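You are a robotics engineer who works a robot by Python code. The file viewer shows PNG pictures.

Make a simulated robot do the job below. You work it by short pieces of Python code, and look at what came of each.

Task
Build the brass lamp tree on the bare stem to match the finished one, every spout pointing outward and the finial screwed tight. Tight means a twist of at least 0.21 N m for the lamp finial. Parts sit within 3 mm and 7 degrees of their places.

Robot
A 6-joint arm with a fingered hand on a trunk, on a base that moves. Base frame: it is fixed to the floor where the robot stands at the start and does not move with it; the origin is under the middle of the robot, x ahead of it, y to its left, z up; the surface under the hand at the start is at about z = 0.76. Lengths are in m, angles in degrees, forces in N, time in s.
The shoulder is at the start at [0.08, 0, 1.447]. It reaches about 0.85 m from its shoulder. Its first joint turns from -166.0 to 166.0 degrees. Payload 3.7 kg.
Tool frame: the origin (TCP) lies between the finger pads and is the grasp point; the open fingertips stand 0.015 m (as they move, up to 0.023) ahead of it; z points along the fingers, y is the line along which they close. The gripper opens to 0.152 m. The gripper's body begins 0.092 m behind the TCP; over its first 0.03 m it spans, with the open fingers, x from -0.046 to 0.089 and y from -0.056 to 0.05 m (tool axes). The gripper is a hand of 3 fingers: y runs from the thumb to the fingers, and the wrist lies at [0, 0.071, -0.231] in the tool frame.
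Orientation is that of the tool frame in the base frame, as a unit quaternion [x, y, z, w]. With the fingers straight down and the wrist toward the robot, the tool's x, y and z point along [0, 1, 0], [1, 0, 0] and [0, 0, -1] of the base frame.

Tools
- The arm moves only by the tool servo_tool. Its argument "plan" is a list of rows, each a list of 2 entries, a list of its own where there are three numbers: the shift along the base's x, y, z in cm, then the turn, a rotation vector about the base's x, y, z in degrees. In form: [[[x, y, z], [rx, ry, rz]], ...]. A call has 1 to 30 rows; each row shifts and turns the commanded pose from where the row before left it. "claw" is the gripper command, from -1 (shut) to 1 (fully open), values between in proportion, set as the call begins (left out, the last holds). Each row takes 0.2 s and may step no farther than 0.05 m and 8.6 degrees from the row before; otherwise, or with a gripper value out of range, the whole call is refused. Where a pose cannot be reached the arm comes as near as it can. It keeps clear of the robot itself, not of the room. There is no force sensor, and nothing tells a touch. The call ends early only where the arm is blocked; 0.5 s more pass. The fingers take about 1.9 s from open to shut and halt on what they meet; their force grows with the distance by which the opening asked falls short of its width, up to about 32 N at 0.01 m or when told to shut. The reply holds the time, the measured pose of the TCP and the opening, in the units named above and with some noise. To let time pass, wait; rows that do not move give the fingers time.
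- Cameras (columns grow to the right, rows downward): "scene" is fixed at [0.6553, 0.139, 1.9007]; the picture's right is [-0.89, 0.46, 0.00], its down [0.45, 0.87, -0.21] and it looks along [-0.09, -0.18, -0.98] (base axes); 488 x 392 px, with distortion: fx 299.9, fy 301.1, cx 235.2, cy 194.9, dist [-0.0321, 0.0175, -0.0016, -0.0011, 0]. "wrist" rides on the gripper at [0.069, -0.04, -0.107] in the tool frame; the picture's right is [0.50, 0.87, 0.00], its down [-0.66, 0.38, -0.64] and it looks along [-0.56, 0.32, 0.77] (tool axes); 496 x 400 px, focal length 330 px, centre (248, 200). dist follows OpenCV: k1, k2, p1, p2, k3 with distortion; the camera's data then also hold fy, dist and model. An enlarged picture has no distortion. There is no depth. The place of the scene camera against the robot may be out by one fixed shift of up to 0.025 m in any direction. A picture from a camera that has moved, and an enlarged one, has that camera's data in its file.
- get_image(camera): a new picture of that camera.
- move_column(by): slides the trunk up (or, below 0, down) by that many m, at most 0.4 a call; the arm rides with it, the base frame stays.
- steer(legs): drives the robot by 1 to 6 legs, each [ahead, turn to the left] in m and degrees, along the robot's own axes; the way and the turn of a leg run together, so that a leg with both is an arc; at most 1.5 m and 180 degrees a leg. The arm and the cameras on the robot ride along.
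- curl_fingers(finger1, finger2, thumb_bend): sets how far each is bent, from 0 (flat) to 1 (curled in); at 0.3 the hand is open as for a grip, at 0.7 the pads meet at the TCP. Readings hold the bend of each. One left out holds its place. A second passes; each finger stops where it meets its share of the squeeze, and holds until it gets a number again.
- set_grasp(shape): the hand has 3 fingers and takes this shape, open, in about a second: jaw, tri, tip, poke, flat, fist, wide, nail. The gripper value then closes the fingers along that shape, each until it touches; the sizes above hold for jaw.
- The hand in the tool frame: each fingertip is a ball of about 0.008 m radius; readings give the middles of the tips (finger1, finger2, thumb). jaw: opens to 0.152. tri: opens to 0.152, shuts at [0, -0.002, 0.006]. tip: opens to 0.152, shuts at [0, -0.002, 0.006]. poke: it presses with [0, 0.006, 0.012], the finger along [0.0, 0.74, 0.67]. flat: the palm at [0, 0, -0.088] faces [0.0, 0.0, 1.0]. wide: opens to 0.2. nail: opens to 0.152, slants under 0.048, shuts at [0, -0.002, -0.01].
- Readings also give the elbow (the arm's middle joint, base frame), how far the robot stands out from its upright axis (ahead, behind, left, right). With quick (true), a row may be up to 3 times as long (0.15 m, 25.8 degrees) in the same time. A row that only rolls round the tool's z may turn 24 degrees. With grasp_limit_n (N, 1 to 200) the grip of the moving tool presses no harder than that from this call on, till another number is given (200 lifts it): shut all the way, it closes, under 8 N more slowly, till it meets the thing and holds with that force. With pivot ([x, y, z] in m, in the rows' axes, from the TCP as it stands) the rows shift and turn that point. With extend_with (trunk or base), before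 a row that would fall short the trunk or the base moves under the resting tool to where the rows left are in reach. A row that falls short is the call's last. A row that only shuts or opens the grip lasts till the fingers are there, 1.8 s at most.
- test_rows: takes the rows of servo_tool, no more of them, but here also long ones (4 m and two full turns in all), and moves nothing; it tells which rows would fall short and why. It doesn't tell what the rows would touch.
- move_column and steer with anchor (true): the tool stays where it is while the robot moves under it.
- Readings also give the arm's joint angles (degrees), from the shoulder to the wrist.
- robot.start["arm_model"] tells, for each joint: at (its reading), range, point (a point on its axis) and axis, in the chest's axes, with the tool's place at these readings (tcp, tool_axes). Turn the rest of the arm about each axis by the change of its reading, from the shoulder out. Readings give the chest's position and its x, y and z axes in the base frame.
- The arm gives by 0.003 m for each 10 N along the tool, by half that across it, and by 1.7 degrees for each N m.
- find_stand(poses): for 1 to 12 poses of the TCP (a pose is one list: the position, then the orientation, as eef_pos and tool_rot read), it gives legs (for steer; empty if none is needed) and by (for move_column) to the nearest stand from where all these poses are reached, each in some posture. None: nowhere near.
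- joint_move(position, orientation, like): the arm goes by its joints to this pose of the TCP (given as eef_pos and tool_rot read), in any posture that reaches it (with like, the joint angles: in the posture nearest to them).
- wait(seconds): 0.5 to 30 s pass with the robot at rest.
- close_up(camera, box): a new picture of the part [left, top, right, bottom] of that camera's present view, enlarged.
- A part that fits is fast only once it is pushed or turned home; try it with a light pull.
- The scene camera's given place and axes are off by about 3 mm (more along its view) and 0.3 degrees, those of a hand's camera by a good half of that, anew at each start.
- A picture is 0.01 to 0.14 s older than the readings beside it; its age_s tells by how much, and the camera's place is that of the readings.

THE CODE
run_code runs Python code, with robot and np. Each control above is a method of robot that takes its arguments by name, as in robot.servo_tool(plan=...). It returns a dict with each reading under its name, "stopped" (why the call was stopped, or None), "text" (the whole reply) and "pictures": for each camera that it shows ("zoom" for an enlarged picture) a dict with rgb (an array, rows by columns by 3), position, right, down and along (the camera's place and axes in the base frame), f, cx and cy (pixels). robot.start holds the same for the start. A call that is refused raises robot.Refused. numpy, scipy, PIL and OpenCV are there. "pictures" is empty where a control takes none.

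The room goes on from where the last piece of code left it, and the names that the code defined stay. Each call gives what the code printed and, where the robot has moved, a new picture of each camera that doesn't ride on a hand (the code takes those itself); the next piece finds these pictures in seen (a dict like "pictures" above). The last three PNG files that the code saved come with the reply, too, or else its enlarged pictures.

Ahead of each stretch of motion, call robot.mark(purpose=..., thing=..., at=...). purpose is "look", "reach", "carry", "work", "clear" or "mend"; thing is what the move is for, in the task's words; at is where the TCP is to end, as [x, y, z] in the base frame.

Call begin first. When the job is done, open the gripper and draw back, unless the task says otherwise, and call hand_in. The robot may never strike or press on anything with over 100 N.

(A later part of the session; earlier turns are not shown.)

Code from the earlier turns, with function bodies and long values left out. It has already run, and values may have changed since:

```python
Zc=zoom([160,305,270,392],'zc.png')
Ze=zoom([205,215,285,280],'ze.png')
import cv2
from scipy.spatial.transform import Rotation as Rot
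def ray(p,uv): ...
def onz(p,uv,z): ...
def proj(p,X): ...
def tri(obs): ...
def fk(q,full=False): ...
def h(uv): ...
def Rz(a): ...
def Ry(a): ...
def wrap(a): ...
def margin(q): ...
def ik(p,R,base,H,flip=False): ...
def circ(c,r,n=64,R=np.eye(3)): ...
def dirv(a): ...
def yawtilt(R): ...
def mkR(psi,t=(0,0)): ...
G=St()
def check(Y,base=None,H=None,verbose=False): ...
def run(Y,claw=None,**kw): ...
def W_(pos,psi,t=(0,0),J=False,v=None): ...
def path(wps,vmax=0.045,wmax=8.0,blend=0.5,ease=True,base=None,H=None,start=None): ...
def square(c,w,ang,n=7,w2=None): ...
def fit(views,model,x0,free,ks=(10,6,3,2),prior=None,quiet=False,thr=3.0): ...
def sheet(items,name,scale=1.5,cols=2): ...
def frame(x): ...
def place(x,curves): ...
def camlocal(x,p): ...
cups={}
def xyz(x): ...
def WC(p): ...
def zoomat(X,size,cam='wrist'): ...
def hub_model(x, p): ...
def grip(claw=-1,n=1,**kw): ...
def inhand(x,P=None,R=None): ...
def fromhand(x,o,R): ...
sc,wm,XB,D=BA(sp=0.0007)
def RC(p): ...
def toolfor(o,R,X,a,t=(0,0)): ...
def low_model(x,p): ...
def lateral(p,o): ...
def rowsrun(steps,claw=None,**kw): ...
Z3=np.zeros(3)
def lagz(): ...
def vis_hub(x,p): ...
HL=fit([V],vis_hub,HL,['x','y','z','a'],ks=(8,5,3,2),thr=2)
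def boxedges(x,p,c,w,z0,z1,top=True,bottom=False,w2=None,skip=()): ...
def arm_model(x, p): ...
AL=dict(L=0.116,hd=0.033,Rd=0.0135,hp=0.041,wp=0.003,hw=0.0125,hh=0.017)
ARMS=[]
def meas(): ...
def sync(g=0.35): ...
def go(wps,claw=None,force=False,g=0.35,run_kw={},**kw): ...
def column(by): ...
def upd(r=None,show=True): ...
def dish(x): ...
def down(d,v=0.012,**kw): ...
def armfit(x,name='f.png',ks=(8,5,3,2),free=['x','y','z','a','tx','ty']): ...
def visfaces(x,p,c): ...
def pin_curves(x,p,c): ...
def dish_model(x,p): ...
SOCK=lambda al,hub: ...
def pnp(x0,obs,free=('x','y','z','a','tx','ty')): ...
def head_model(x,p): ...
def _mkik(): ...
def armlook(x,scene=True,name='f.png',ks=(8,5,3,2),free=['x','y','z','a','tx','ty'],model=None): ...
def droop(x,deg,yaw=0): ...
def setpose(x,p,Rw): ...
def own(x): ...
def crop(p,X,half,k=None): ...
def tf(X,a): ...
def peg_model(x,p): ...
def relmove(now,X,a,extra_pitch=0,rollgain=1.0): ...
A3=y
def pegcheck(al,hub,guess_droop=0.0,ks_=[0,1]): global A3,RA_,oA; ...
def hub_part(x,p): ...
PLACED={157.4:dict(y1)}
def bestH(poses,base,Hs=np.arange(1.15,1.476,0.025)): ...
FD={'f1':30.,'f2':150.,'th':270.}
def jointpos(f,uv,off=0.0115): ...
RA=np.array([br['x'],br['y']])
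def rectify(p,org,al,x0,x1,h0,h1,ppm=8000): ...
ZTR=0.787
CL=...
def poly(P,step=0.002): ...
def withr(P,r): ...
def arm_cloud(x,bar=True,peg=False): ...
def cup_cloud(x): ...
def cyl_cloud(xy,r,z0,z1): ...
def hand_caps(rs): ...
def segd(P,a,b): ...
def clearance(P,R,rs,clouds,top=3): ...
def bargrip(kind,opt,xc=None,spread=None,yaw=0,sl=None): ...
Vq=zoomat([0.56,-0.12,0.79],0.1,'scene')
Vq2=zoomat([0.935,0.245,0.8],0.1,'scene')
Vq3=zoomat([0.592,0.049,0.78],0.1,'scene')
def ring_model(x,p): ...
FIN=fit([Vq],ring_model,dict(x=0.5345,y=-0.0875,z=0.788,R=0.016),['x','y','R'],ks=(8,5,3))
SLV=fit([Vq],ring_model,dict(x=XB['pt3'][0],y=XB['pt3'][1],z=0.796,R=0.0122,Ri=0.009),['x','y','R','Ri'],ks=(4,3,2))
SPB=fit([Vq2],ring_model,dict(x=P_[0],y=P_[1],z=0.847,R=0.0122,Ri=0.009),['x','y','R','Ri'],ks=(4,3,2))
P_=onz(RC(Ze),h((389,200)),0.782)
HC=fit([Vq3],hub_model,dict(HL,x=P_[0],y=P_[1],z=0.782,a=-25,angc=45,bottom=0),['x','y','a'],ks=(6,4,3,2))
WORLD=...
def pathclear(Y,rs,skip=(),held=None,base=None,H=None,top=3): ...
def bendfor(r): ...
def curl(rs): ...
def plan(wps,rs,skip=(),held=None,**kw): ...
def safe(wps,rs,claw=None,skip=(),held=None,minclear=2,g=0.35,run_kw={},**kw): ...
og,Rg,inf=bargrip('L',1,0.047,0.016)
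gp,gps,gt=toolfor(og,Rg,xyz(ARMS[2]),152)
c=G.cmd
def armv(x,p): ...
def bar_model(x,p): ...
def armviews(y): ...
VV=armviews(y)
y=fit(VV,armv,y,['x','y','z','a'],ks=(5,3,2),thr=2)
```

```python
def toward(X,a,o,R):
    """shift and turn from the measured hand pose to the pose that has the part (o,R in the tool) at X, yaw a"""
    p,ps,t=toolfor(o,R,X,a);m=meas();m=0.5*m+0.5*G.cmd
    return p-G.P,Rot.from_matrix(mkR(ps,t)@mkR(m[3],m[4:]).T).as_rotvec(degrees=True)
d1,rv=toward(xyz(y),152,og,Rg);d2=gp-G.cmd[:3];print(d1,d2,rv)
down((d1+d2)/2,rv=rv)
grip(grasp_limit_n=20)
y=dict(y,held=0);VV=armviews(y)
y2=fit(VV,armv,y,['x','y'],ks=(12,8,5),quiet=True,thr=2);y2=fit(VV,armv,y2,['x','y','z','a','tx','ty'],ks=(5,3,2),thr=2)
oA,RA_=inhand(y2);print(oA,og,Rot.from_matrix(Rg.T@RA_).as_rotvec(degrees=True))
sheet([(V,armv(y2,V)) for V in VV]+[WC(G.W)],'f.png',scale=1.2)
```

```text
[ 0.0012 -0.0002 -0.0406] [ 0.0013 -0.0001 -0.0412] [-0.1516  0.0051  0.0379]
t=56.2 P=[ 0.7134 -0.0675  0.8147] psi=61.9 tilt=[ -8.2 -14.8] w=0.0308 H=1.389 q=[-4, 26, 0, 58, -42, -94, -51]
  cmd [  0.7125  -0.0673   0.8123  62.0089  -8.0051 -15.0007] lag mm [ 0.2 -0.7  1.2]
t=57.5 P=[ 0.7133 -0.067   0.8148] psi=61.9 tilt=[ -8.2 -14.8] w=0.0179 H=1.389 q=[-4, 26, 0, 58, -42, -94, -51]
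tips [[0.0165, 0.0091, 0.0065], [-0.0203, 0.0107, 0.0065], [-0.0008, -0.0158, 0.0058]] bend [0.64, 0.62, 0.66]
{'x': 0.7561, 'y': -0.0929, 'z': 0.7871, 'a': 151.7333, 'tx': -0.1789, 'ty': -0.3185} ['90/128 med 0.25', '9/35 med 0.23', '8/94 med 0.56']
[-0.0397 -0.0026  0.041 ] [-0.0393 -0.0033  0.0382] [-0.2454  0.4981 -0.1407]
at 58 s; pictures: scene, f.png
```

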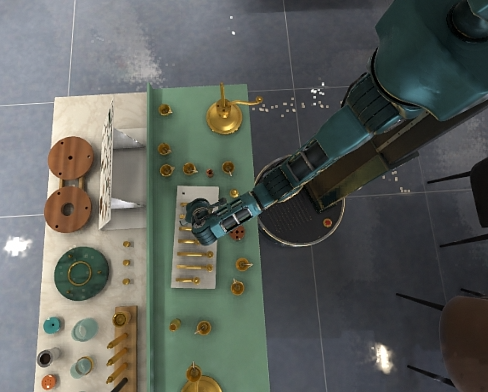

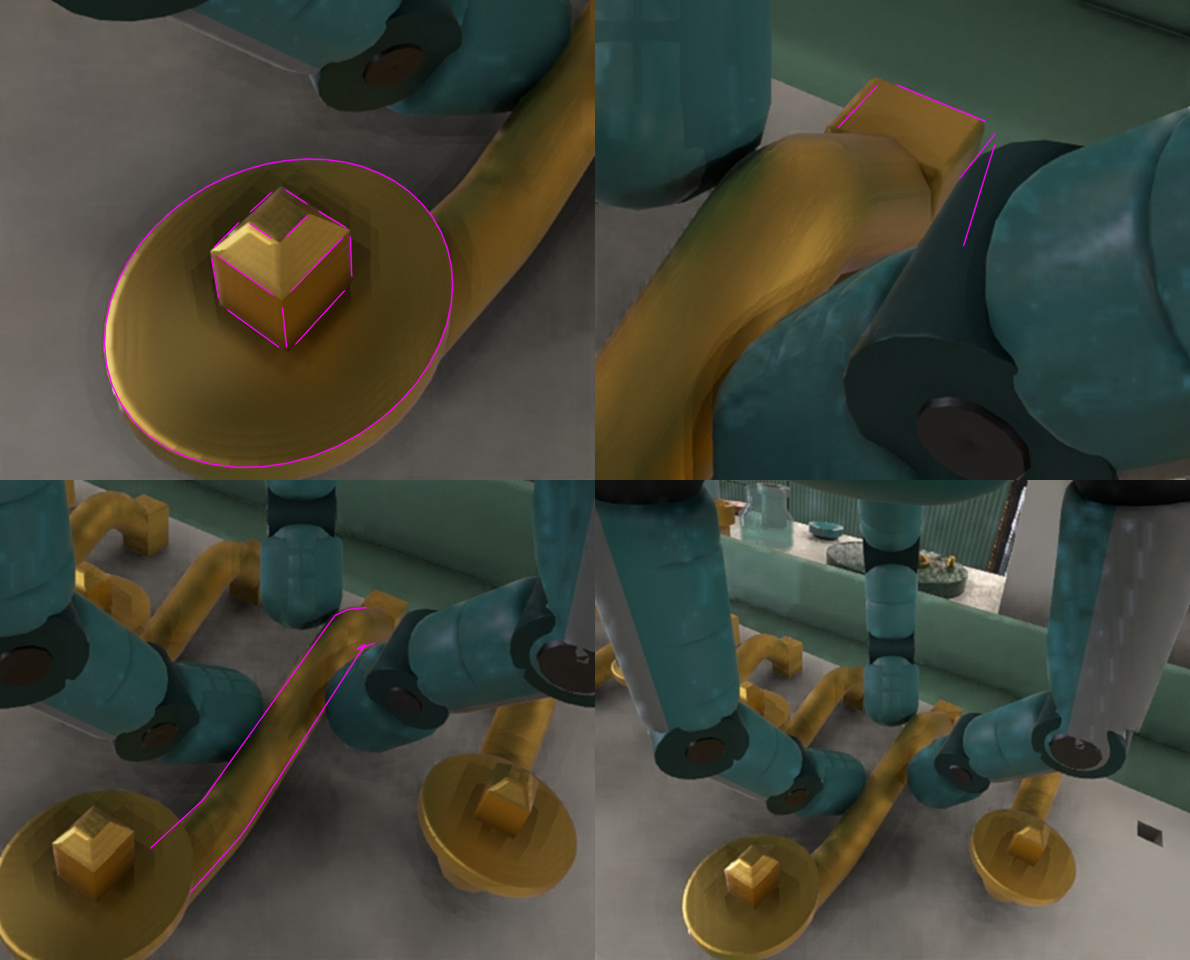

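```python
def prep(p,sig=1.0):
    key='_f%.1f'%sig
    if key not in p:
        p[key]=cv2.GaussianBlur(p['rgb'].astype(np.float32),(0,0),sig)
        g=cv2.GaussianBlur(p['rgb'].astype(np.float32),(0,0),1.2);R_,G_,B_=g[...,0],g[...,1],g[...,2]
        teal=((B_>R_*1.12+1)&(G_>R_*1.12+1)&((B_-R_)>0.55*(G_-R_))).astype(np.uint8)
        p['_occ']=cv2.dilate(cv2.morphologyEx(teal,cv2.MORPH_OPEN,np.ones((3,3))),np.ones((9,9)))>0
    return p[key]
for V in VV:
    for k in [k for k in V if k.startswith('_')]: del V[k]
V1=zoomat(dish(ARMS[1]),0.045)
y1_=fit([V1],dish_model,dict(ARMS[1],held=0),['x','y'],ks=(15,8,5),quiet=True,thr=2);y1_=fit([V1],dish_model,y1_,['x','y','z'],ks=(5,3,2),thr=2);print('arm1 prior',xyz(ARMS[1]))
yd=fit([VV[0]],dish_model,y2,['x','y','z'],ks=(5,3,2),thr=2);print('arm2 prior',xyz(ARMS[2]))
yh=fit([VV[1]],head_model,dict(y2,y=y2['y']+0.001),['x','y','hw'],ks=(10,5,3,2),thr=2)
yb=fit([VV[2]],bar_model,dict(y2,rb=0.005),['y','rb'],ks=(10,5,3,2),thr=2)
print(ARMS[1]['x'],ARMS[1]['y'])
m=dict(VV[2]);m['rgb']=np.where(m['_occ'][...,None],m['rgb']//3,m['rgb'])
sheet([(V1,dish_model(y1_,V1)),(VV[1],head_model(yh,VV[1])),(m,bar_model(yb,m))],'f.png',scale=1.2,cols=3)
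```

```text
{'x': 0.7316, 'y': -0.1327, 'z': 0.7872} ['19/128 med 0.53']
arm1 prior [ 0.7326 -0.1338  0.787 ]
{'x': 0.7561, 'y': -0.0929, 'z': 0.787} ['89/128 med 0.21']
arm2 prior [ 0.7541 -0.093   0.787 ]
{'x': 0.7566, 'y': -0.0921, 'hw': 0.012} ['21/35 med 0.07']
{'y': -0.0933, 'rb': 0.0057} ['29/94 med 0.35']
0.7325684423168394 -0.13380641631789772
at 58 s; pictures: f.png
```

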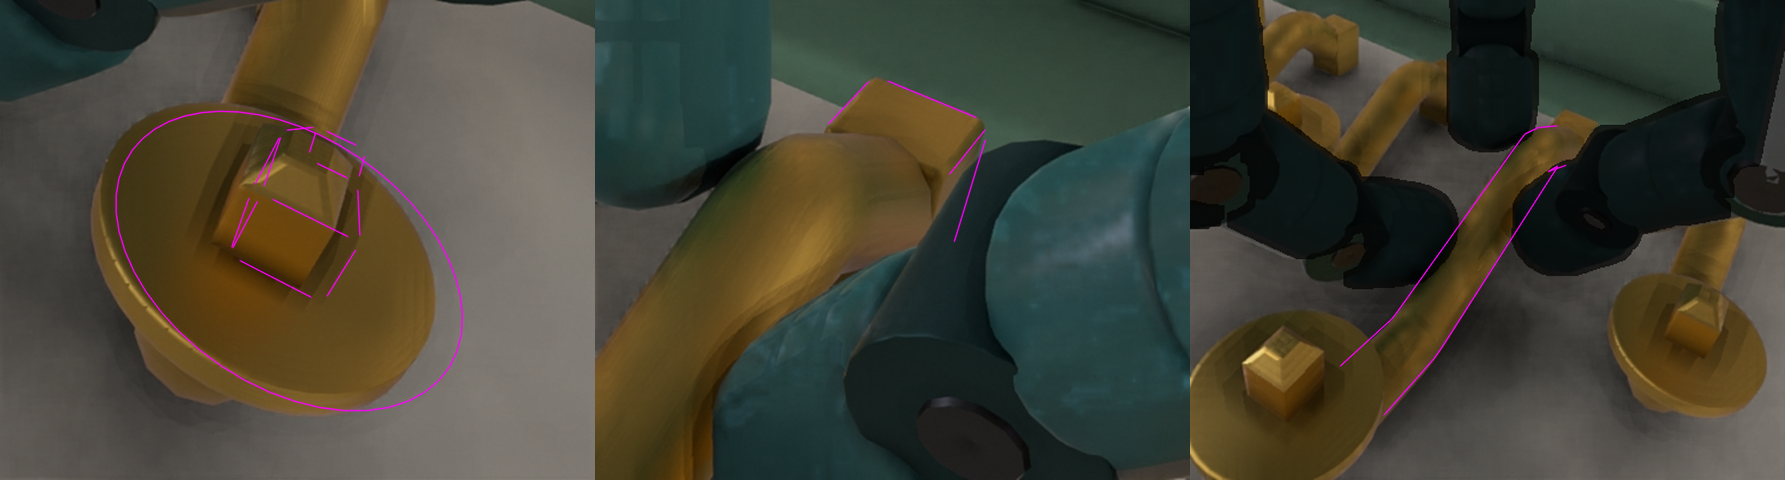

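```python
def armfit(y,name='f.png',ks=(8,5,3,2),free=['x','y','z','a','tx','ty'],extra=()):
    VV=armviews(y)[:2];VV[1]['wt']=2.0
    y=fit(VV,armv,y,free,ks=ks,thr=2)
    if name: sheet([(V,armv(y,V)) for V in VV]+list(extra),name,scale=1.1,cols=3)
    return y
def armlook(guess=0,**kw):
    global oA,RA_,A3
    y=armfit(droop(fromhand(A3,oA,RA_),guess),**kw);o2,Rn=inhand(y)
    print('  in-hand change mm',((o2-oA)*1e3).round(1),'deg',Rot.from_matrix(RA_.T@Rn).as_rotvec(degrees=True).round(1),'own tilt',own(y));A3=y;oA,RA_=o2,Rn;return y
y2.update(x=0.7566,y=-0.0921,a=152.1);A3=armfit(y2,name=None);oA,RA_=inhand(A3)
robot.mark(purpose='carry',thing='long lamp arm',at=list(map(float,toolfor(og,Rg,SOCK(247.4,HL),247.4)[0])))
rowsrun([([0,0,0.004],Z3),([0,0,0.008],Z3),([0,0,0.012],Z3),([0,0,0.016],Z3),([0,0,0.01],Z3)]);print(G.last['fingertips'])
y=armlook(extra=[WC(G.W)])
```

```text
{'x': 0.7566, 'y': -0.0921, 'z': 0.7871, 'a': 152.2138, 'tx': -0.2365, 'ty': -0.3299} ['91/128 med 0.18', '18/35 med 0.13']
t=59.0 P=[ 0.7124 -0.0679  0.8629] psi=61.9 tilt=[ -8.3 -14.8] w=0.0 H=1.389 q=[-4, 24, 0, 72, -43, -103, -59]
  cmd [  0.7125  -0.0673   0.8623  62.0089  -8.0051 -15.0007] lag mm [-1.  -0.3  0.2]
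[[0.006, 0.004, 0.0078], [-0.0105, 0.0049, 0.006], [0.0002, -0.0075, 0.0072]]
{'x': 0.7357, 'y': -0.0915, 'z': 0.8414, 'a': 155.1695, 'tx': 1.7601, 'ty': 7.6887} ['5/128 med 0.69', '0/35 med -1.00']
  in-hand change mm [ 15.8  -8.1 -11.2] deg [ 1.7 -8.2  3. ] own tilt [ 1.63 -7.72]
at 59 s; pictures: scene, f.png
```

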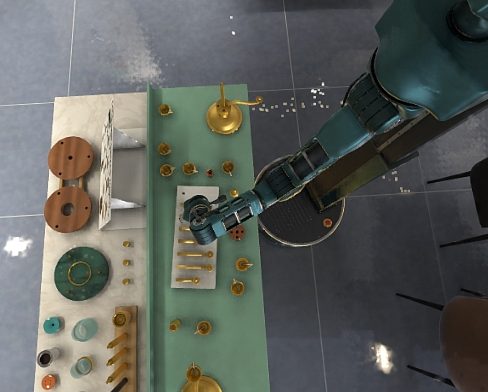

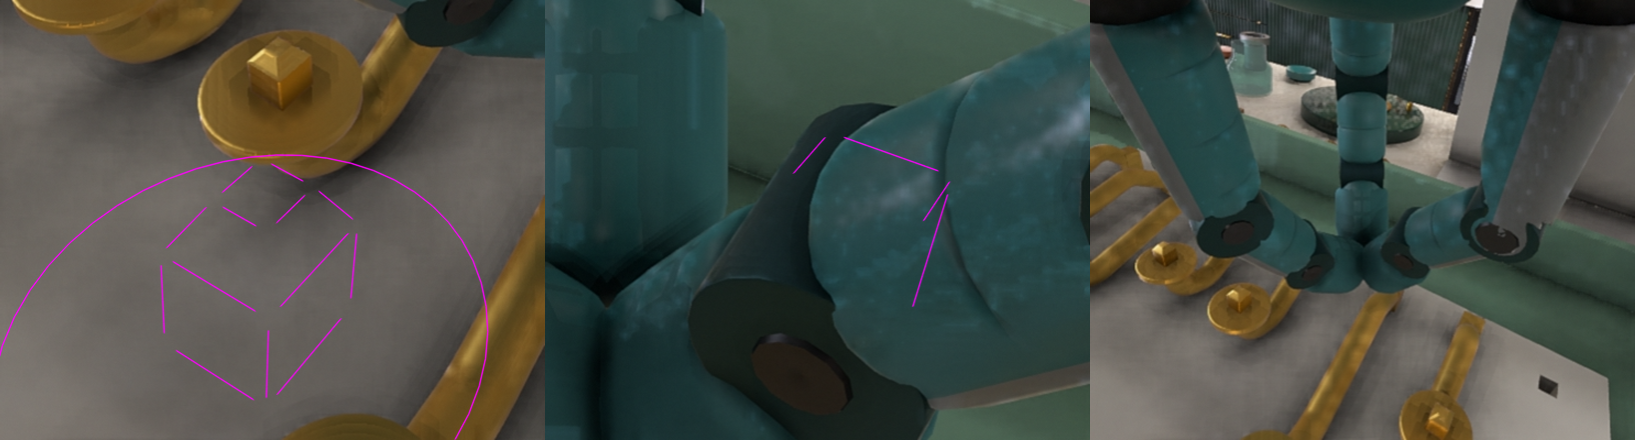

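```python
V1=zoomat(dish(ARMS[1]),0.045);V3=zoomat(dish(ARMS[3]),0.045);V4=zoomat(dish(ARMS[4]),0.045)
res_=[]
for i,V in ((3,V3),(4,V4),(1,V1)):
    y=fit([V],dish_model,dict(ARMS[i],held=0),['x','y'],ks=(25,15,8,5),quiet=True,thr=2);y=fit([V],dish_model,y,['x','y','z'],ks=(5,3,2),thr=2);print('  prior',xyz(ARMS[i]));res_.append((V,dish_model(y,V)))
Vs=zoomat(dish(ARMS[2])+[0.05,-0.03,0],0.13,'scene')
sheet(res_+[(WC(G.W),bar_model(ARMS[2],WC(G.W))+dish_model(ARMS[2],WC(G.W)))],'f.png',scale=1.3)
```

```text
{'x': 0.7762, 'y': -0.0534, 'z': 0.784} ['46/128 med 0.49']
  prior [ 0.7755 -0.0524  0.787 ]
{'x': 0.798, 'y': -0.0131, 'z': 0.7838} ['44/128 med 0.59']
  prior [ 0.7973 -0.012   0.787 ]
{'x': 0.7334, 'y': -0.134, 'z': 0.7839} ['47/128 med 0.46']
  prior [ 0.7326 -0.1338  0.787 ]
at 59 s; pictures: f.png
```

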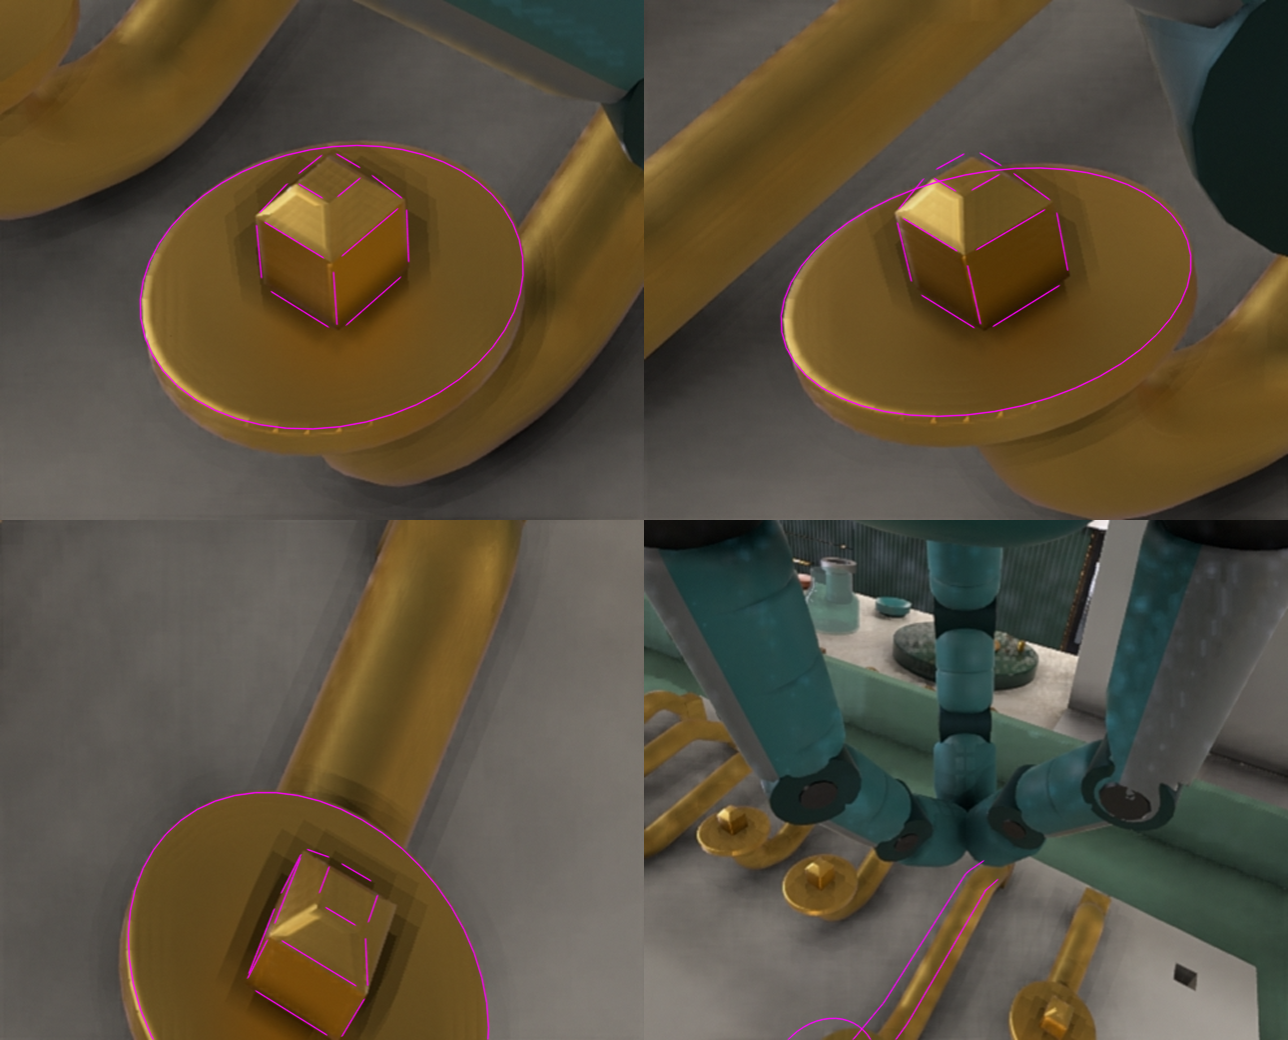

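```python
Wc_=WC(G.W)
Va=WC(robot.close_up(camera='wrist',box=[350,110,496,300])['pictures']['zoom'])
Vb=WC(robot.close_up(camera='wrist',box=[20,0,240,160])['pictures']['zoom'])
Vs=zoomat([0.71,-0.175,0.787],0.1,'scene')
def allarm(x,p): return bar_model(dict(x,b0=0.007,b1=x['L']-0.005),p)+dish_model(dict(x,held=0),p)[:1]+head_model(x,p)
hole=lambda x,p: place(x,square((0,0,0),x['w'],0))
HO=dict(x=0.7108,y=-0.1738,z=0.787,a=152,w=0.009)
sheet([(Va,sum([allarm(ARMS[i],Va) for i in (3,4,5,6)],[])),(Vb,sum([allarm(ARMS[i],Vb) for i in (1,2)],[])+hole(HO,Vb))],'f.png',scale=1.9)
hs_=fit([Vs],hole,HO,['x','y','w'],ks=(4,3,2));Vho=zoomat(xyz(HO),0.05)
hw2=fit([Vho],hole,hs_,['x','y'],ks=(25,12,6,3));print(tri([(Vs,proj(Vs,xyz(hs_))[0]),(Vho,proj(Vho,xyz(hw2))[0])]))
```

```text
{'x': 0.711, 'y': -0.174, 'w': 0.0094} ['28/28 med 0.03']
{'x': 0.7107, 'y': -0.1734} ['26/28 med 0.38']
(array([ 0.7111, -0.1741,  0.7863]), array([0.0002, 0.0002]))
at 59 s; pictures: f.png
```

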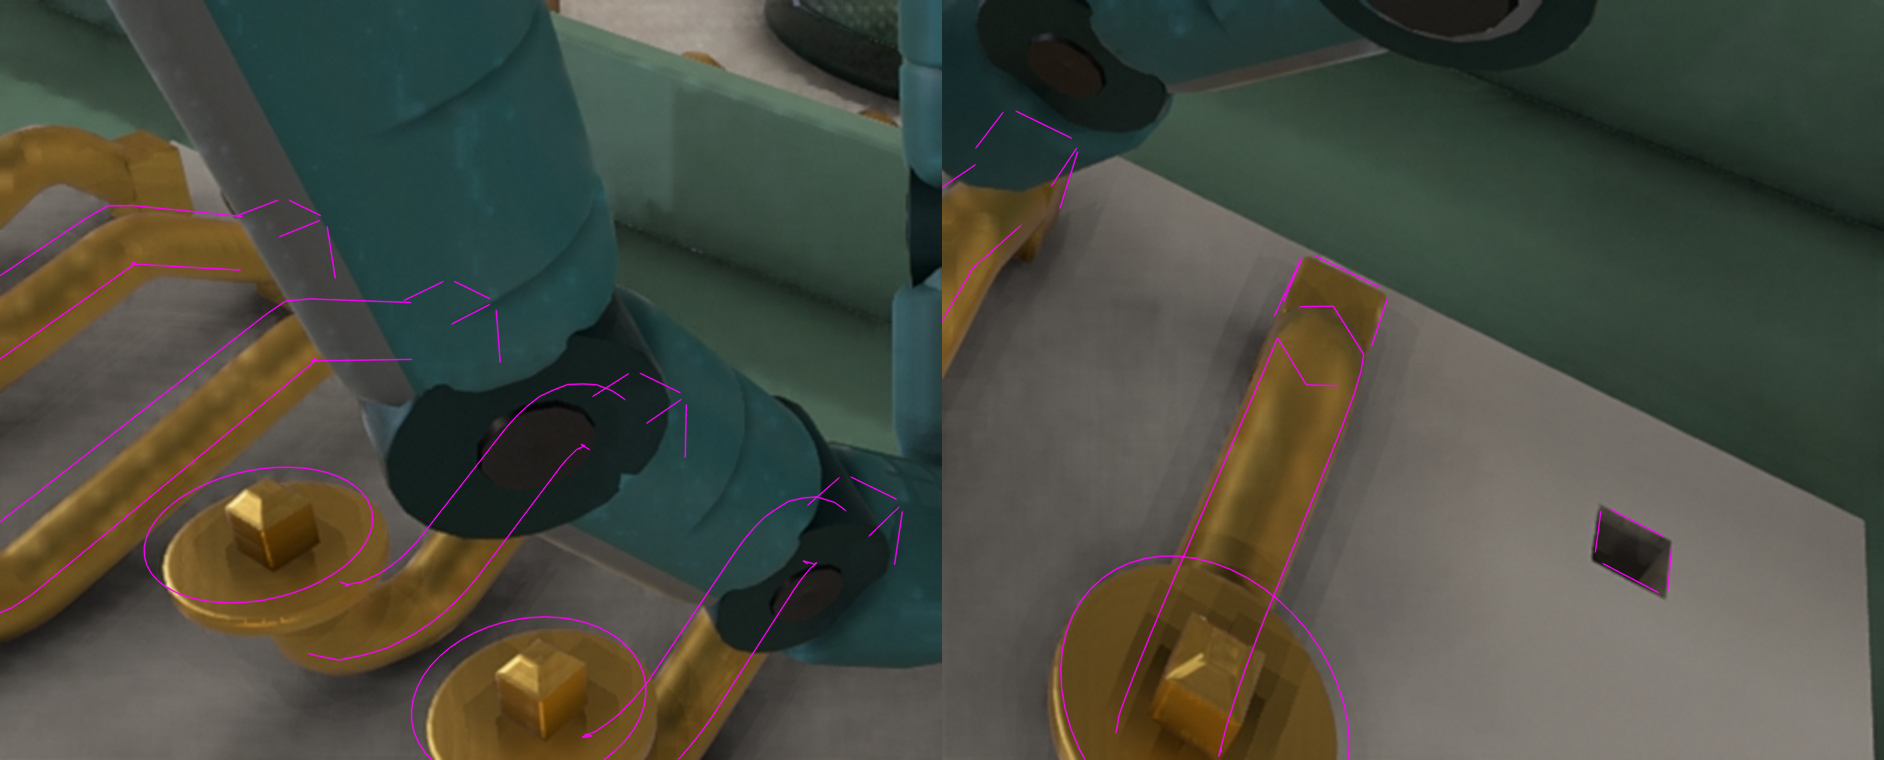

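```python
def trayarm(i,x):
    A=ARMS[i];k='angL' if A['L']>0.1 else 'angS';R=Rz(152+x.get(f'ang{i}',0))@Ry(x[k])
    o=np.array([*(HOLE0+i*HSTEP),0.7863])+[x['dx'],x['dy'],x['dz']]
    return setpose(dict(A,Rd=x['Rd'],hd=x['hd'],rb=x['rb'],held=0),o,R)
HOLE0=np.array([0.7111,-0.1741]);HSTEP=0.046*dirv(61.85)
print([((np.array([ARMS[i]['x'],ARMS[i]['y']])-HOLE0-i*HSTEP)*1e3).round(1) for i in range(8)])
V3['ids']=('d',3);V4['ids']=('d',4);V1['ids']=('d',1);Vho['ids']=('h',0);Va['ids']=('b',5,6);Vb['ids']=('b',2);Vh1=zoomat(xyz(ARMS[1])+[0,0,0.016],0.05);Vh1['ids']=('k',1)
def traymodel(x,p):
    t,*ids=p['ids']
    if t=='h': return hole(dict(hs_,x=HOLE0[0]+x['dx'],y=HOLE0[1]+x['dy'],z=0.7863+x['dz']),p)
    if t=='d': return dish_model(trayarm(ids[0],x),p)
    if t=='k': return head_model(trayarm(ids[0],x),p)
    return sum([bar_model(dict(trayarm(i,x),b0=0.035,b1=0.085),p) for i in ids],[])
x0=dict(dx=0,dy=0,dz=0,angL=2.,angS=2.,Rd=0.0129,hd=0.034,rb=0.0052,ang1=0,ang2=0,ang3=0,ang4=0)
TV=[V3,V4,V1,Vho,Va,Vb,Vh1]
xt=fit(TV,traymodel,x0,['dx','dy','dz','angL','angS'],ks=(12,8,5),thr=2)
xt=fit(TV,traymodel,xt,['dx','dy','dz','angL','angS','Rd','hd','rb','ang1','ang2','ang3','ang4'],ks=(5,3,2),thr=2,prior=dict(hd=0.0005,ang1=0.5,ang2=0.5,ang3=0.5,ang4=0.5))
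sheet([(V,traymodel(xt,V)) for V in (V3,Va,Vb)],'f.png',scale=1.2,cols=3)
```

```text
[array([-0.3,  0.5]), array([-0.2, -0.3]), array([-0.4, -0. ]), array([-0.7,  0.1]), array([-0.6, -0.1]), array([-0.5, -0.3]), array([-0.5, -0.5]), array([-0.6, -1.1])]
{'dx': 0.0006, 'dy': -0.0004, 'dz': -0.0009, 'angL': 2.8218, 'angS': 1.9704} ['19/128 med 0.29', '18/128 med 0.57', '19/128 med 0.27', '23/28 med 0.14', '21/104 med 0.25', '0/52 med -1.00', '1/35 med 0.25']
{'dx': 0.0012, 'dy': -0.0011, 'dz': -0.0018, 'angL': 1.8981, 'angS': 2.2468, 'Rd': 0.0128, 'hd': 0.034, 'rb': 0.0058, 'ang1': -0.3312, 'ang2': 0.0948, 'ang3': -0.8923, 'ang4': -1.3236} ['23/128 med 0.40', '16/128 med 0.58', '21/128 med 0.44', '16/28 med 0.40', '61/104 med 0.09', '0/52 med 1.70', '17/35 med 0.50']
at 59 s; pictures: f.png
```

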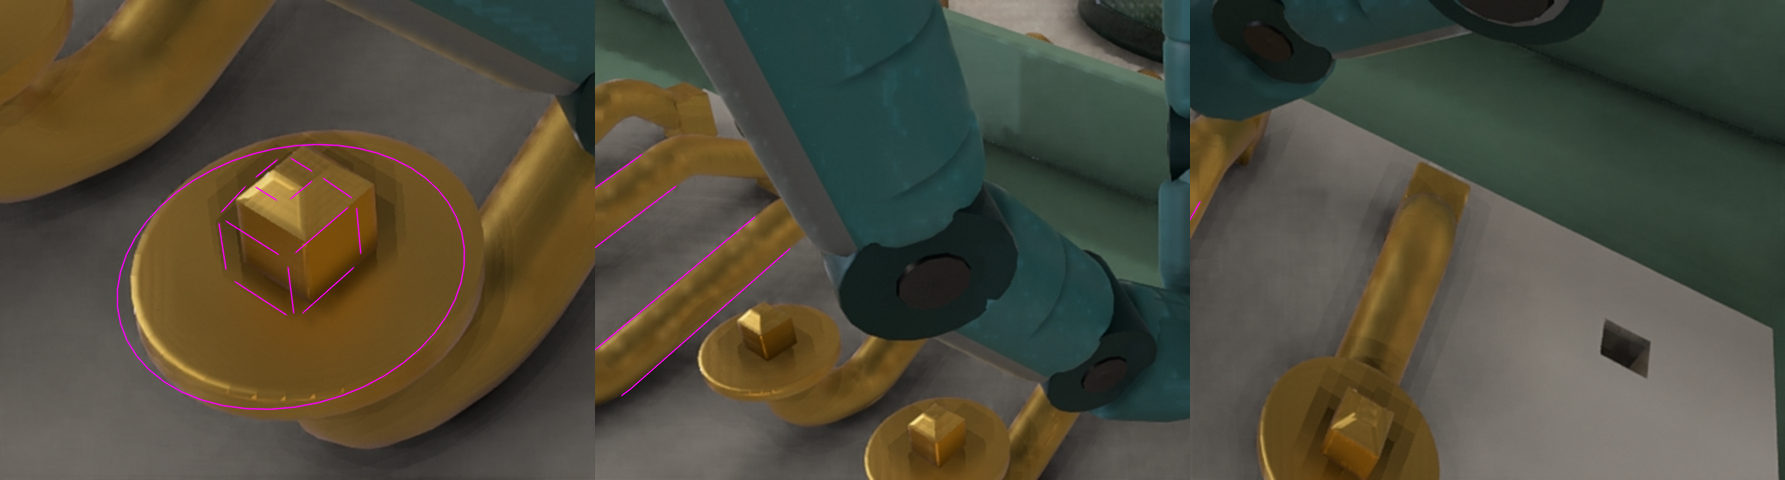

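```python
def snap(p,model,x,rng=40,keepz=True,cap=14):
    f=prep(p);gx=cv2.Sobel(f,cv2.CV_32F,1,0,ksize=3)/8;gy=cv2.Sobel(f,cv2.CV_32F,0,1,ksize=3)/8
    ok=(~p['_occ']).astype(np.float32);Hh,Ww=ok.shape;Q=[];N=[];cs=model(x,p)
    for c in cs:
        q=proj(p,c);t=np.gradient(q,axis=0);t/=np.linalg.norm(t,axis=1,keepdims=True)+1e-9;Q.append(q);N.append(np.stack([-t[:,1],t[:,0]],1))
    Q=np.concatenate(Q);N=np.concatenate(N);S=np.zeros((2*rng+1,2*rng+1),np.float32);pad=rng+2
    gxp,gyp,okp=[np.pad(a,[(pad,pad),(pad,pad)]+[(0,0)]*(a.ndim-2)) for a in (gx,gy,ok)]
    for q,n in zip(np.round(Q).astype(int),N):
        if not(0<=q[0]<Ww and 0<=q[1]<Hh): continue
        sl=(slice(q[1]+pad-rng,q[1]+pad+rng+1),slice(q[0]+pad-rng,q[0]+pad+rng+1))
        a=np.linalg.norm(gxp[sl]*n[0]+gyp[sl]*n[1],axis=2);b=np.linalg.norm(-gxp[sl]*n[1]+gyp[sl]*n[0],axis=2)
        S+=np.clip(a-b,0,cap)**0.7*okp[sl]
    S=cv2.GaussianBlur(S,(0,0),1.2);j,i=np.unravel_index(S.argmax(),S.shape);sh=np.array([i-rng,j-rng],float)
    C=np.concatenate(cs).mean(0);uv_=proj(p,C)[0]+sh
    if keepz: d=onz(p,uv_,C[2])-C
    else: o,r=ray(p,uv_);d=o+r*np.dot(C-o,r)-C
    return dict(x,x=x['x']+d[0],y=x['y']+d[1],z=x['z']+d[2])
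out=[]
for i,V in ((3,V3),(4,V4),(1,V1)):
    y=trayarm(i,x0);D0=dish(y);y=snap(V,dish_model,y,keepz=False)
    y=dict(y,x=dish(y)[0],y=dish(y)[1],z=dish(y)[2],L=0,hd=0)
    y=fit([V],dish_model,y,['x','y','z','a','tx','ty'],ks=(5,3,2),thr=1.5);print('  expected',D0,'own tilt',own(y));out.append((V,dish_model(y,V)))
sheet(out,'f.png',scale=1.2,cols=3)
```

```text
{'x': 0.7143, 'y': -0.0203, 'z': 0.8179, 'a': 151.1303, 'tx': -0.6939, 'ty': -1.3508} ['83/128 med 0.34']
  expected [ 0.7129 -0.0188  0.8178] own tilt [-0.04  1.52]
{'x': 0.7356, 'y': 0.0199, 'z': 0.8181, 'a': 150.1735, 'tx': -0.8914, 'ty': -1.3058} ['85/128 med 0.19']
  expected [0.7347 0.0218 0.8178] own tilt [0.12 1.58]
{'x': 0.671, 'y': -0.1008, 'z': 0.8178, 'a': 151.2368, 'tx': -1.1991, 'ty': -2.0527} ['58/128 med 0.13']
  expected [ 0.6695 -0.0999  0.8178] own tilt [0.06 2.38]
at 59 s; pictures: f.png
```

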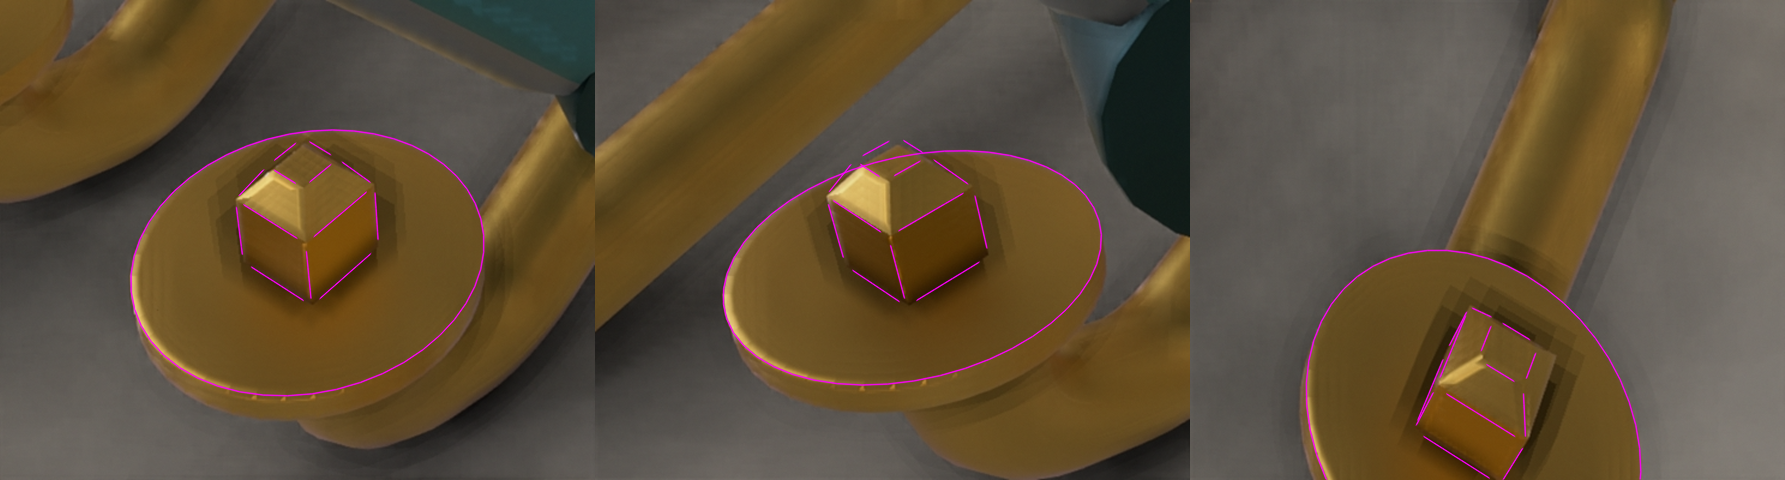

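```python
def dishfit(V,y,free=('x','y','z','a','tx','ty'),keepz=False,rng=40,quiet=False):
    y=snap(V,dish_model,y,keepz=keepz,rng=rng);D_=dish(y);y=dict(y,x=D_[0],y=D_[1],z=D_[2],L=0,hd=0)
    return fit([V],dish_model,y,list(free),ks=(5,3,2),thr=1.5,quiet=quiet)
offs=[]
for i,V in ((3,V3),(4,V4)):
    yw=dishfit(V,trayarm(i,x0),quiet=True);Vs=zoomat(xyz(yw),0.1,'scene');
    ys=fit([Vs],ring_model,dict(x=yw['x'],y=yw['y'],z=0.818,R=0.0129),['x','y'],ks=(4,3,2));offs.append(xyz(yw)-xyz(ys))
print(np.array(offs)*1e3)
def line_model(x,p):
    P=np.array([[s,x['l'],x['h0']+(s-0.055)*np.tan(np.radians(-x['ang']))] for s in np.linspace(0.036,0.076,20)])
    t=np.gradient(P,axis=0);n=np.cross(t,camlocal(x,p)-P);n/=np.linalg.norm(n,axis=1,keepdims=True);return place(x,[P+n*x['rb'],P-n*x['rb']])
out=[]
for i in (5,6):
    A=dict(x=HOLE0[0]+i*HSTEP[0],y=HOLE0[1]+i*HSTEP[1],z=0.7863,a=152.0,l=0,h0=0.014,ang=18.5,rb=0.0055)
    Vs=zoomat(xyz(A)+0.055*np.r_[dirv(152),0],0.1,'scene');A=fit([Vs],line_model,A,['l','rb'],ks=(4,3,2))
    o_=np.mean(offs,0);B=dict(A,x=A['x']+o_[0],y=A['y']+o_[1]);B=fit([Va],line_model,B,['h0','ang','rb'],ks=(8,5,3,2))
    out+=[(Va,line_model(B,Va))]
yl=dishfit(VV[0],y2);print(own(yl))
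```

```text
{'x': 0.7143, 'y': -0.0203} ['0/41 med -1.00']
{'x': 0.7356, 'y': 0.0201} ['17/41 med 0.19']
[[ 0.      0.     -0.0762]
 [ 0.0436 -0.284   0.138 ]]
{'l': 0.001, 'rb': 0.0053} ['36/40 med 0.14']
{'h0': 0.0136, 'ang': 18.9024, 'rb': 0.0057} ['37/40 med 0.08']
{'l': 0.0007, 'rb': 0.0056} ['32/40 med 0.20']
{'h0': 0.0133, 'ang': 18.675, 'rb': 0.0058} ['17/40 med 0.06']
{'x': 0.6547, 'y': -0.0384, 'z': 0.8203, 'a': 152.183, 'tx': -0.1681, 'ty': -0.0179} ['95/128 med 0.16']
[0.14 0.09]
at 59 s; pictures: 244_zoom.png, 245_zoom.png, 246_zoom.png
```

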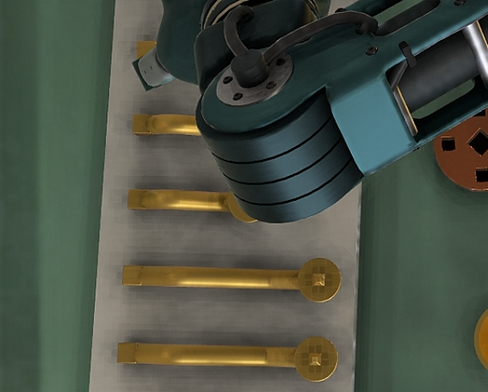

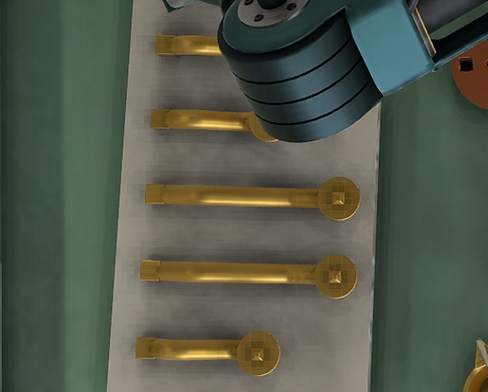

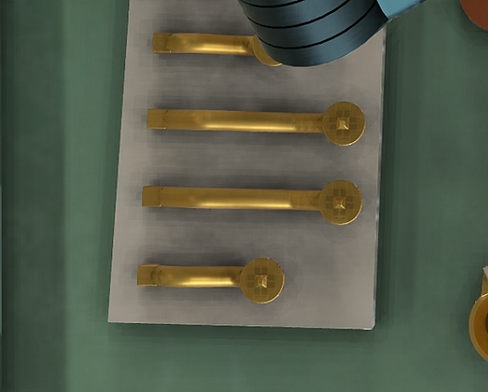

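```python
CL['L']=np.array([(5,12),(30,23.8),(83,7.6),(108,13),(113,25),(115,29)])/1e3
for i in range(1,8):
    A=ARMS[i];long_=A['L']>0.1;o=np.array([A['x'],A['y'],0.7857])-0.0004*np.r_[dirv(152),0]
    ARMS[i]=setpose(dict(A,L=0.1142 if long_ else 0.0697,rb=0.0055,held=0),o,Rz(152 if long_ else 151.6)@Ry(1.9 if long_ else 1.8));WORLD[f'arm{i}']=arm_cloud(ARMS[i])
def toolfor2(o,R,x):
    X,Rw=frame(x);Rt=Rw@R.T;y,tt=yawtilt(Rt);return X-Rt@o,G.psi+float(wrap(y-G.psi)),tt
og,Rg,inf=bargrip('L',1,0.047,0.016);og=og+[0,0,-0.001]
gp,gps,gt=toolfor2(og,Rg,ARMS[2]);print(gp,gps,gt,'bar z',(xyz(ARMS[2])+frame(ARMS[2])[1]@[0.047,0,np.interp(0.047,*CL['L'].T)])[2])
pre=[inf['s']+0.010,inf['s']+0.010,inf['th']+0.005]
print(clearance(gp,mkR(gps,gt),pre,{k:WORLD[k] for k in ('arm1','arm3')}))
robot.mark(purpose='mend',thing='long lamp arm',at=list(map(float,gp)))
curl(pre)
d=gp-(G.P+G.cmd[:3])/2;rv=Rot.from_matrix(mkR(gps,gt)@mkR(G.cmd[3],G.cmd[4:]).T).as_rotvec(degrees=True);print(d,rv)
down(d,rv=rv,v=0.014)
def armfit(y,name='f.png',ks=(5,3,2),free=['x','y','z','a','tx','ty'],extra=(),rng=35):
    VV=armviews(y)[:2];VV[1]['wt']=2.0
    yd=snap(VV[0],dish_model,y,keepz=False,rng=rng);yh=snap(VV[1],head_model,y,keepz=False,rng=rng)
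    # move both ends to where the coarse search found them
    a0,b0=xyz(y)+frame(y)[1]@[0,0,y['hh']],dish(y);a1_,b1=a0+xyz(yh)-xyz(y),dish(yd)
    dR=Rot.align_vectors([b1-a1_],[b0-a0])[0].as_matrix();Rw=dR@frame(y)[1];y=setpose(y,b1-Rw@[y['L'],0,y['hd']],Rw)
    y=fit(VV,armv,y,free,ks=(8,)+tuple(ks),thr=1.5)
    if name: sheet([(V,armv(y,V)) for V in VV]+list(extra),name,scale=1.1,cols=3)
    return y
def ballplane(y,x=0.047):
    k='L' if y['L']>0.1 else 'S';o,R=frame(y)
    return np.array([G.R.T@(o+R@[s,0,np.interp(s,*CL[k].T)]-G.P) for s in x]).round(4)
y=armfit(ARMS[2],extra=[WC(G.W)]);print(own(y),ballplane(y,[0.032,0.047,0.062]))
```

```text
[ 0.7125 -0.0672  0.8075] 62.000000000000014 [ -8.8713 -16.6845] bar z 0.8027352521425047
[(-1.4, 'thm', 'arm1'), (0.8, 'thd', 'arm1'), (4.3, 'f1m', 'arm3')]
t=60.3 P=[ 0.7127 -0.0678  0.8627] psi=61.9 tilt=[ -8.3 -14.8] w=0.0281 H=1.389 q=[-4, 24, 0, 72, -43, -103, -59]
tips [[0.0249, 0.014, 0.0052], [-0.0244, 0.0153, 0.0058], [-0.0001, -0.0208, 0.0069]] [0.59, 0.59, 0.64]
[-0.0001  0.0004 -0.0551] [-0.8642 -1.6849 -0.0042]
t=61.8 P=[ 0.7104 -0.0678  0.8098] psi=61.8 tilt=[ -9.1 -16.5] w=0.0281 H=1.389 q=[-5, 24, 0, 59, -43, -93, -49]
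  cmd [  0.7125  -0.0669   0.8073  62.      -8.8713 -16.6845] lag mm [-1.8  0.1  1.9]
{'x': 0.7539, 'y': -0.0949, 'z': 0.7874, 'a': 152.0804, 'tx': -2.3769, 'ty': -1.9148} ['16/128 med 0.35', '21/35 med 0.14']
[1.2 2.8] [[-0.0168 -0.003   0.0066]
 [-0.0011 -0.0032  0.0068]
 [ 0.0145 -0.0033  0.0071]]
at 62 s; pictures: scene, f.png
```

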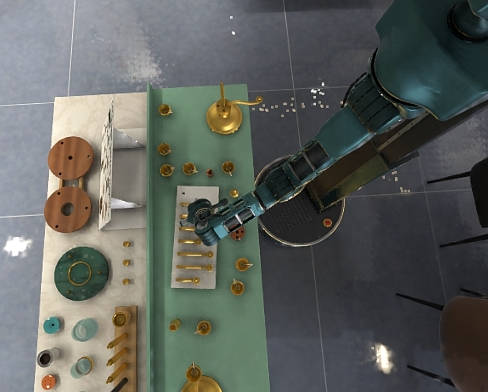

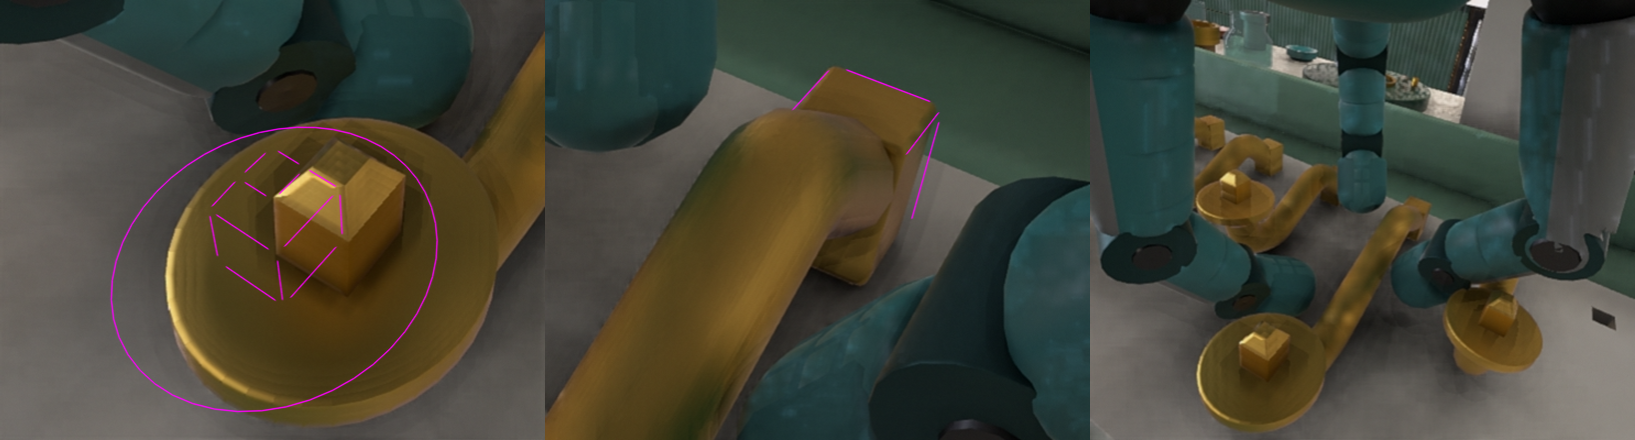

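```python
y=armfit(ARMS[2],rng=80,extra=[zoomat(dish(ARMS[1])+[0.008,0.008,0.008],0.06)]);print(own(y),dish(y),'\n',ballplane(y,[0.032,0.047,0.062]),G.last['eef_pos'])
```

```text
{'x': 0.7542, 'y': -0.0946, 'z': 0.7873, 'a': 154.5208, 'tx': -0.3834, 'ty': -0.6608} ['98/128 med 0.32', '19/35 med 0.09']
[0.06 0.76] [ 0.6507 -0.0453  0.8197] 
 [[-0.018  -0.0045  0.0059]
 [-0.0023 -0.0052  0.0056]
 [ 0.0133 -0.0059  0.0053]] [0.7108, -0.0659, 0.8086]
at 62 s; pictures: f.png
```

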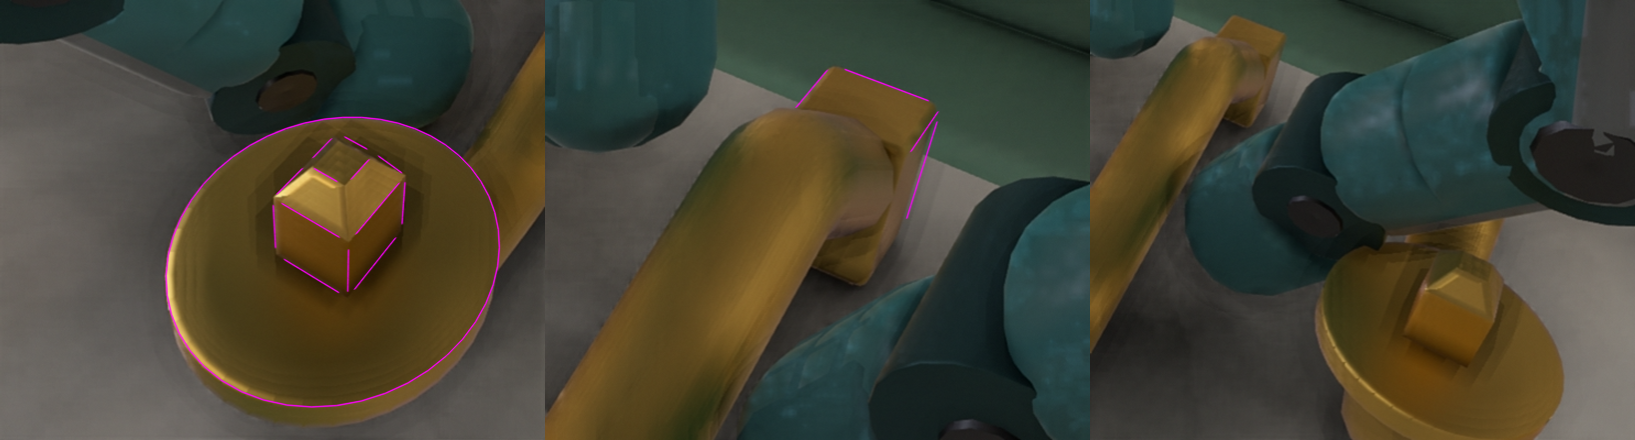

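```python
r=rowsrun([([0,0,-0.0007],Z3)],claw=-1,grasp_limit_n=28)
print(G.last['fingertips'])
if G.last['width']>0.02: grip()
y=armfit(y,rng=80,extra=[WC(G.W)]);print(own(y),'\n',ballplane(y,[0.032,0.047,0.062]))
```

```text
t=62.5 P=[ 0.7114 -0.0667  0.8078] psi=61.9 tilt=[ -9.2 -16.3] w=0.0257 H=1.389 q=[-5, 24, 0, 58, -43, -93, -49]
  cmd [  0.7125  -0.0669   0.8066  62.      -8.8713 -16.6845] lag mm [-1.6  0.3  1. ]
[[0.0201, 0.0115, 0.0059], [-0.0196, 0.0115, 0.0056], [-0.0001, -0.0175, 0.0066]]
t=63.5 P=[ 0.7118 -0.0663  0.8076] psi=61.9 tilt=[ -9.2 -16.4] w=0.0122 H=1.389 q=[-5, 25, 0, 58, -43, -93, -49]
tips [[0.0095, 0.0047, 0.0065], [-0.01, 0.0064, 0.0071], [-0.0004, -0.0208, 0.0062]] bend [0.68, 0.68, 0.64]
{'x': 0.7548, 'y': -0.0935, 'z': 0.7872, 'a': 154.0994, 'tx': 1.9996, 'ty': -1.9826} ['83/128 med 0.33', '18/35 med 0.10']
[-2.66  0.91] 
 [[-0.0181 -0.006   0.0039]
 [-0.0025 -0.0064  0.0036]
 [ 0.0132 -0.0067  0.0034]]
at 63 s; pictures: scene, f.png
```

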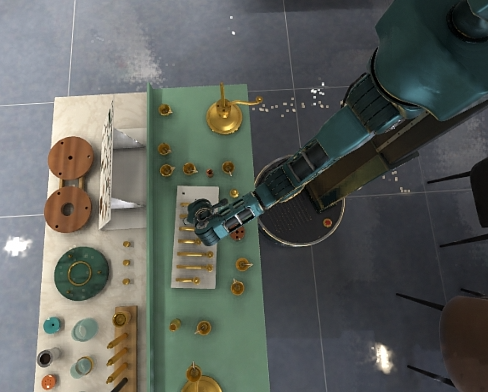

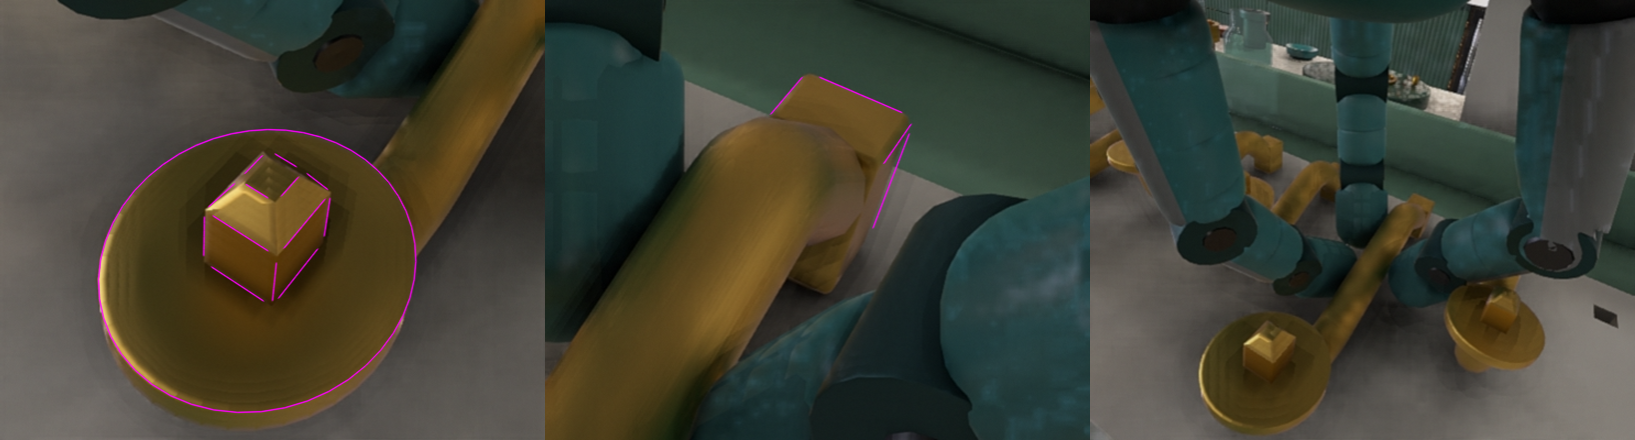

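```python
A3=y;oA,RA_=inhand(y)
robot.mark(purpose='carry',thing='long lamp arm',at=list(map(float,toolfor(og,Rg,SOCK(247.4,HL),247.4)[0])))
rowsrun([([0,0,0.003],Z3),([0,0,0.004],Z3),([0,0,0.003],Z3)]);print(G.last['fingertips'])
y=armlook(rng=80,extra=[WC(G.W)]);print(ballplane(y,[0.037,0.057]))
```

```text
t=64.5 P=[ 0.7132 -0.0675  0.8177] psi=61.9 tilt=[ -9.1 -16.4] w=0.0129 H=1.389 q=[-5, 24, 0, 61, -43, -94, -51]
  cmd [  0.7125  -0.0669   0.8166  62.      -8.8713 -16.6845] lag mm [0.  0.  0.5]
[[0.0057, 0.0025, 0.0042], [-0.0048, 0.0027, 0.0046], [-0.0002, -0.0188, 0.0043]]
{'x': 0.7556, 'y': -0.0942, 'z': 0.8003, 'a': 155.0065, 'tx': 2.2153, 'ty': -3.3437} ['78/128 med 0.21', '20/35 med 0.06']
  in-hand change mm [-0.3  0.1 -3.2] deg [-0.7  1.2  0.9] own tilt [-3.42  2.09]
[[-0.0126 -0.0069  0.0013]
 [ 0.0083 -0.0075  0.0014]]
at 64 s; pictures: scene, f.png
```

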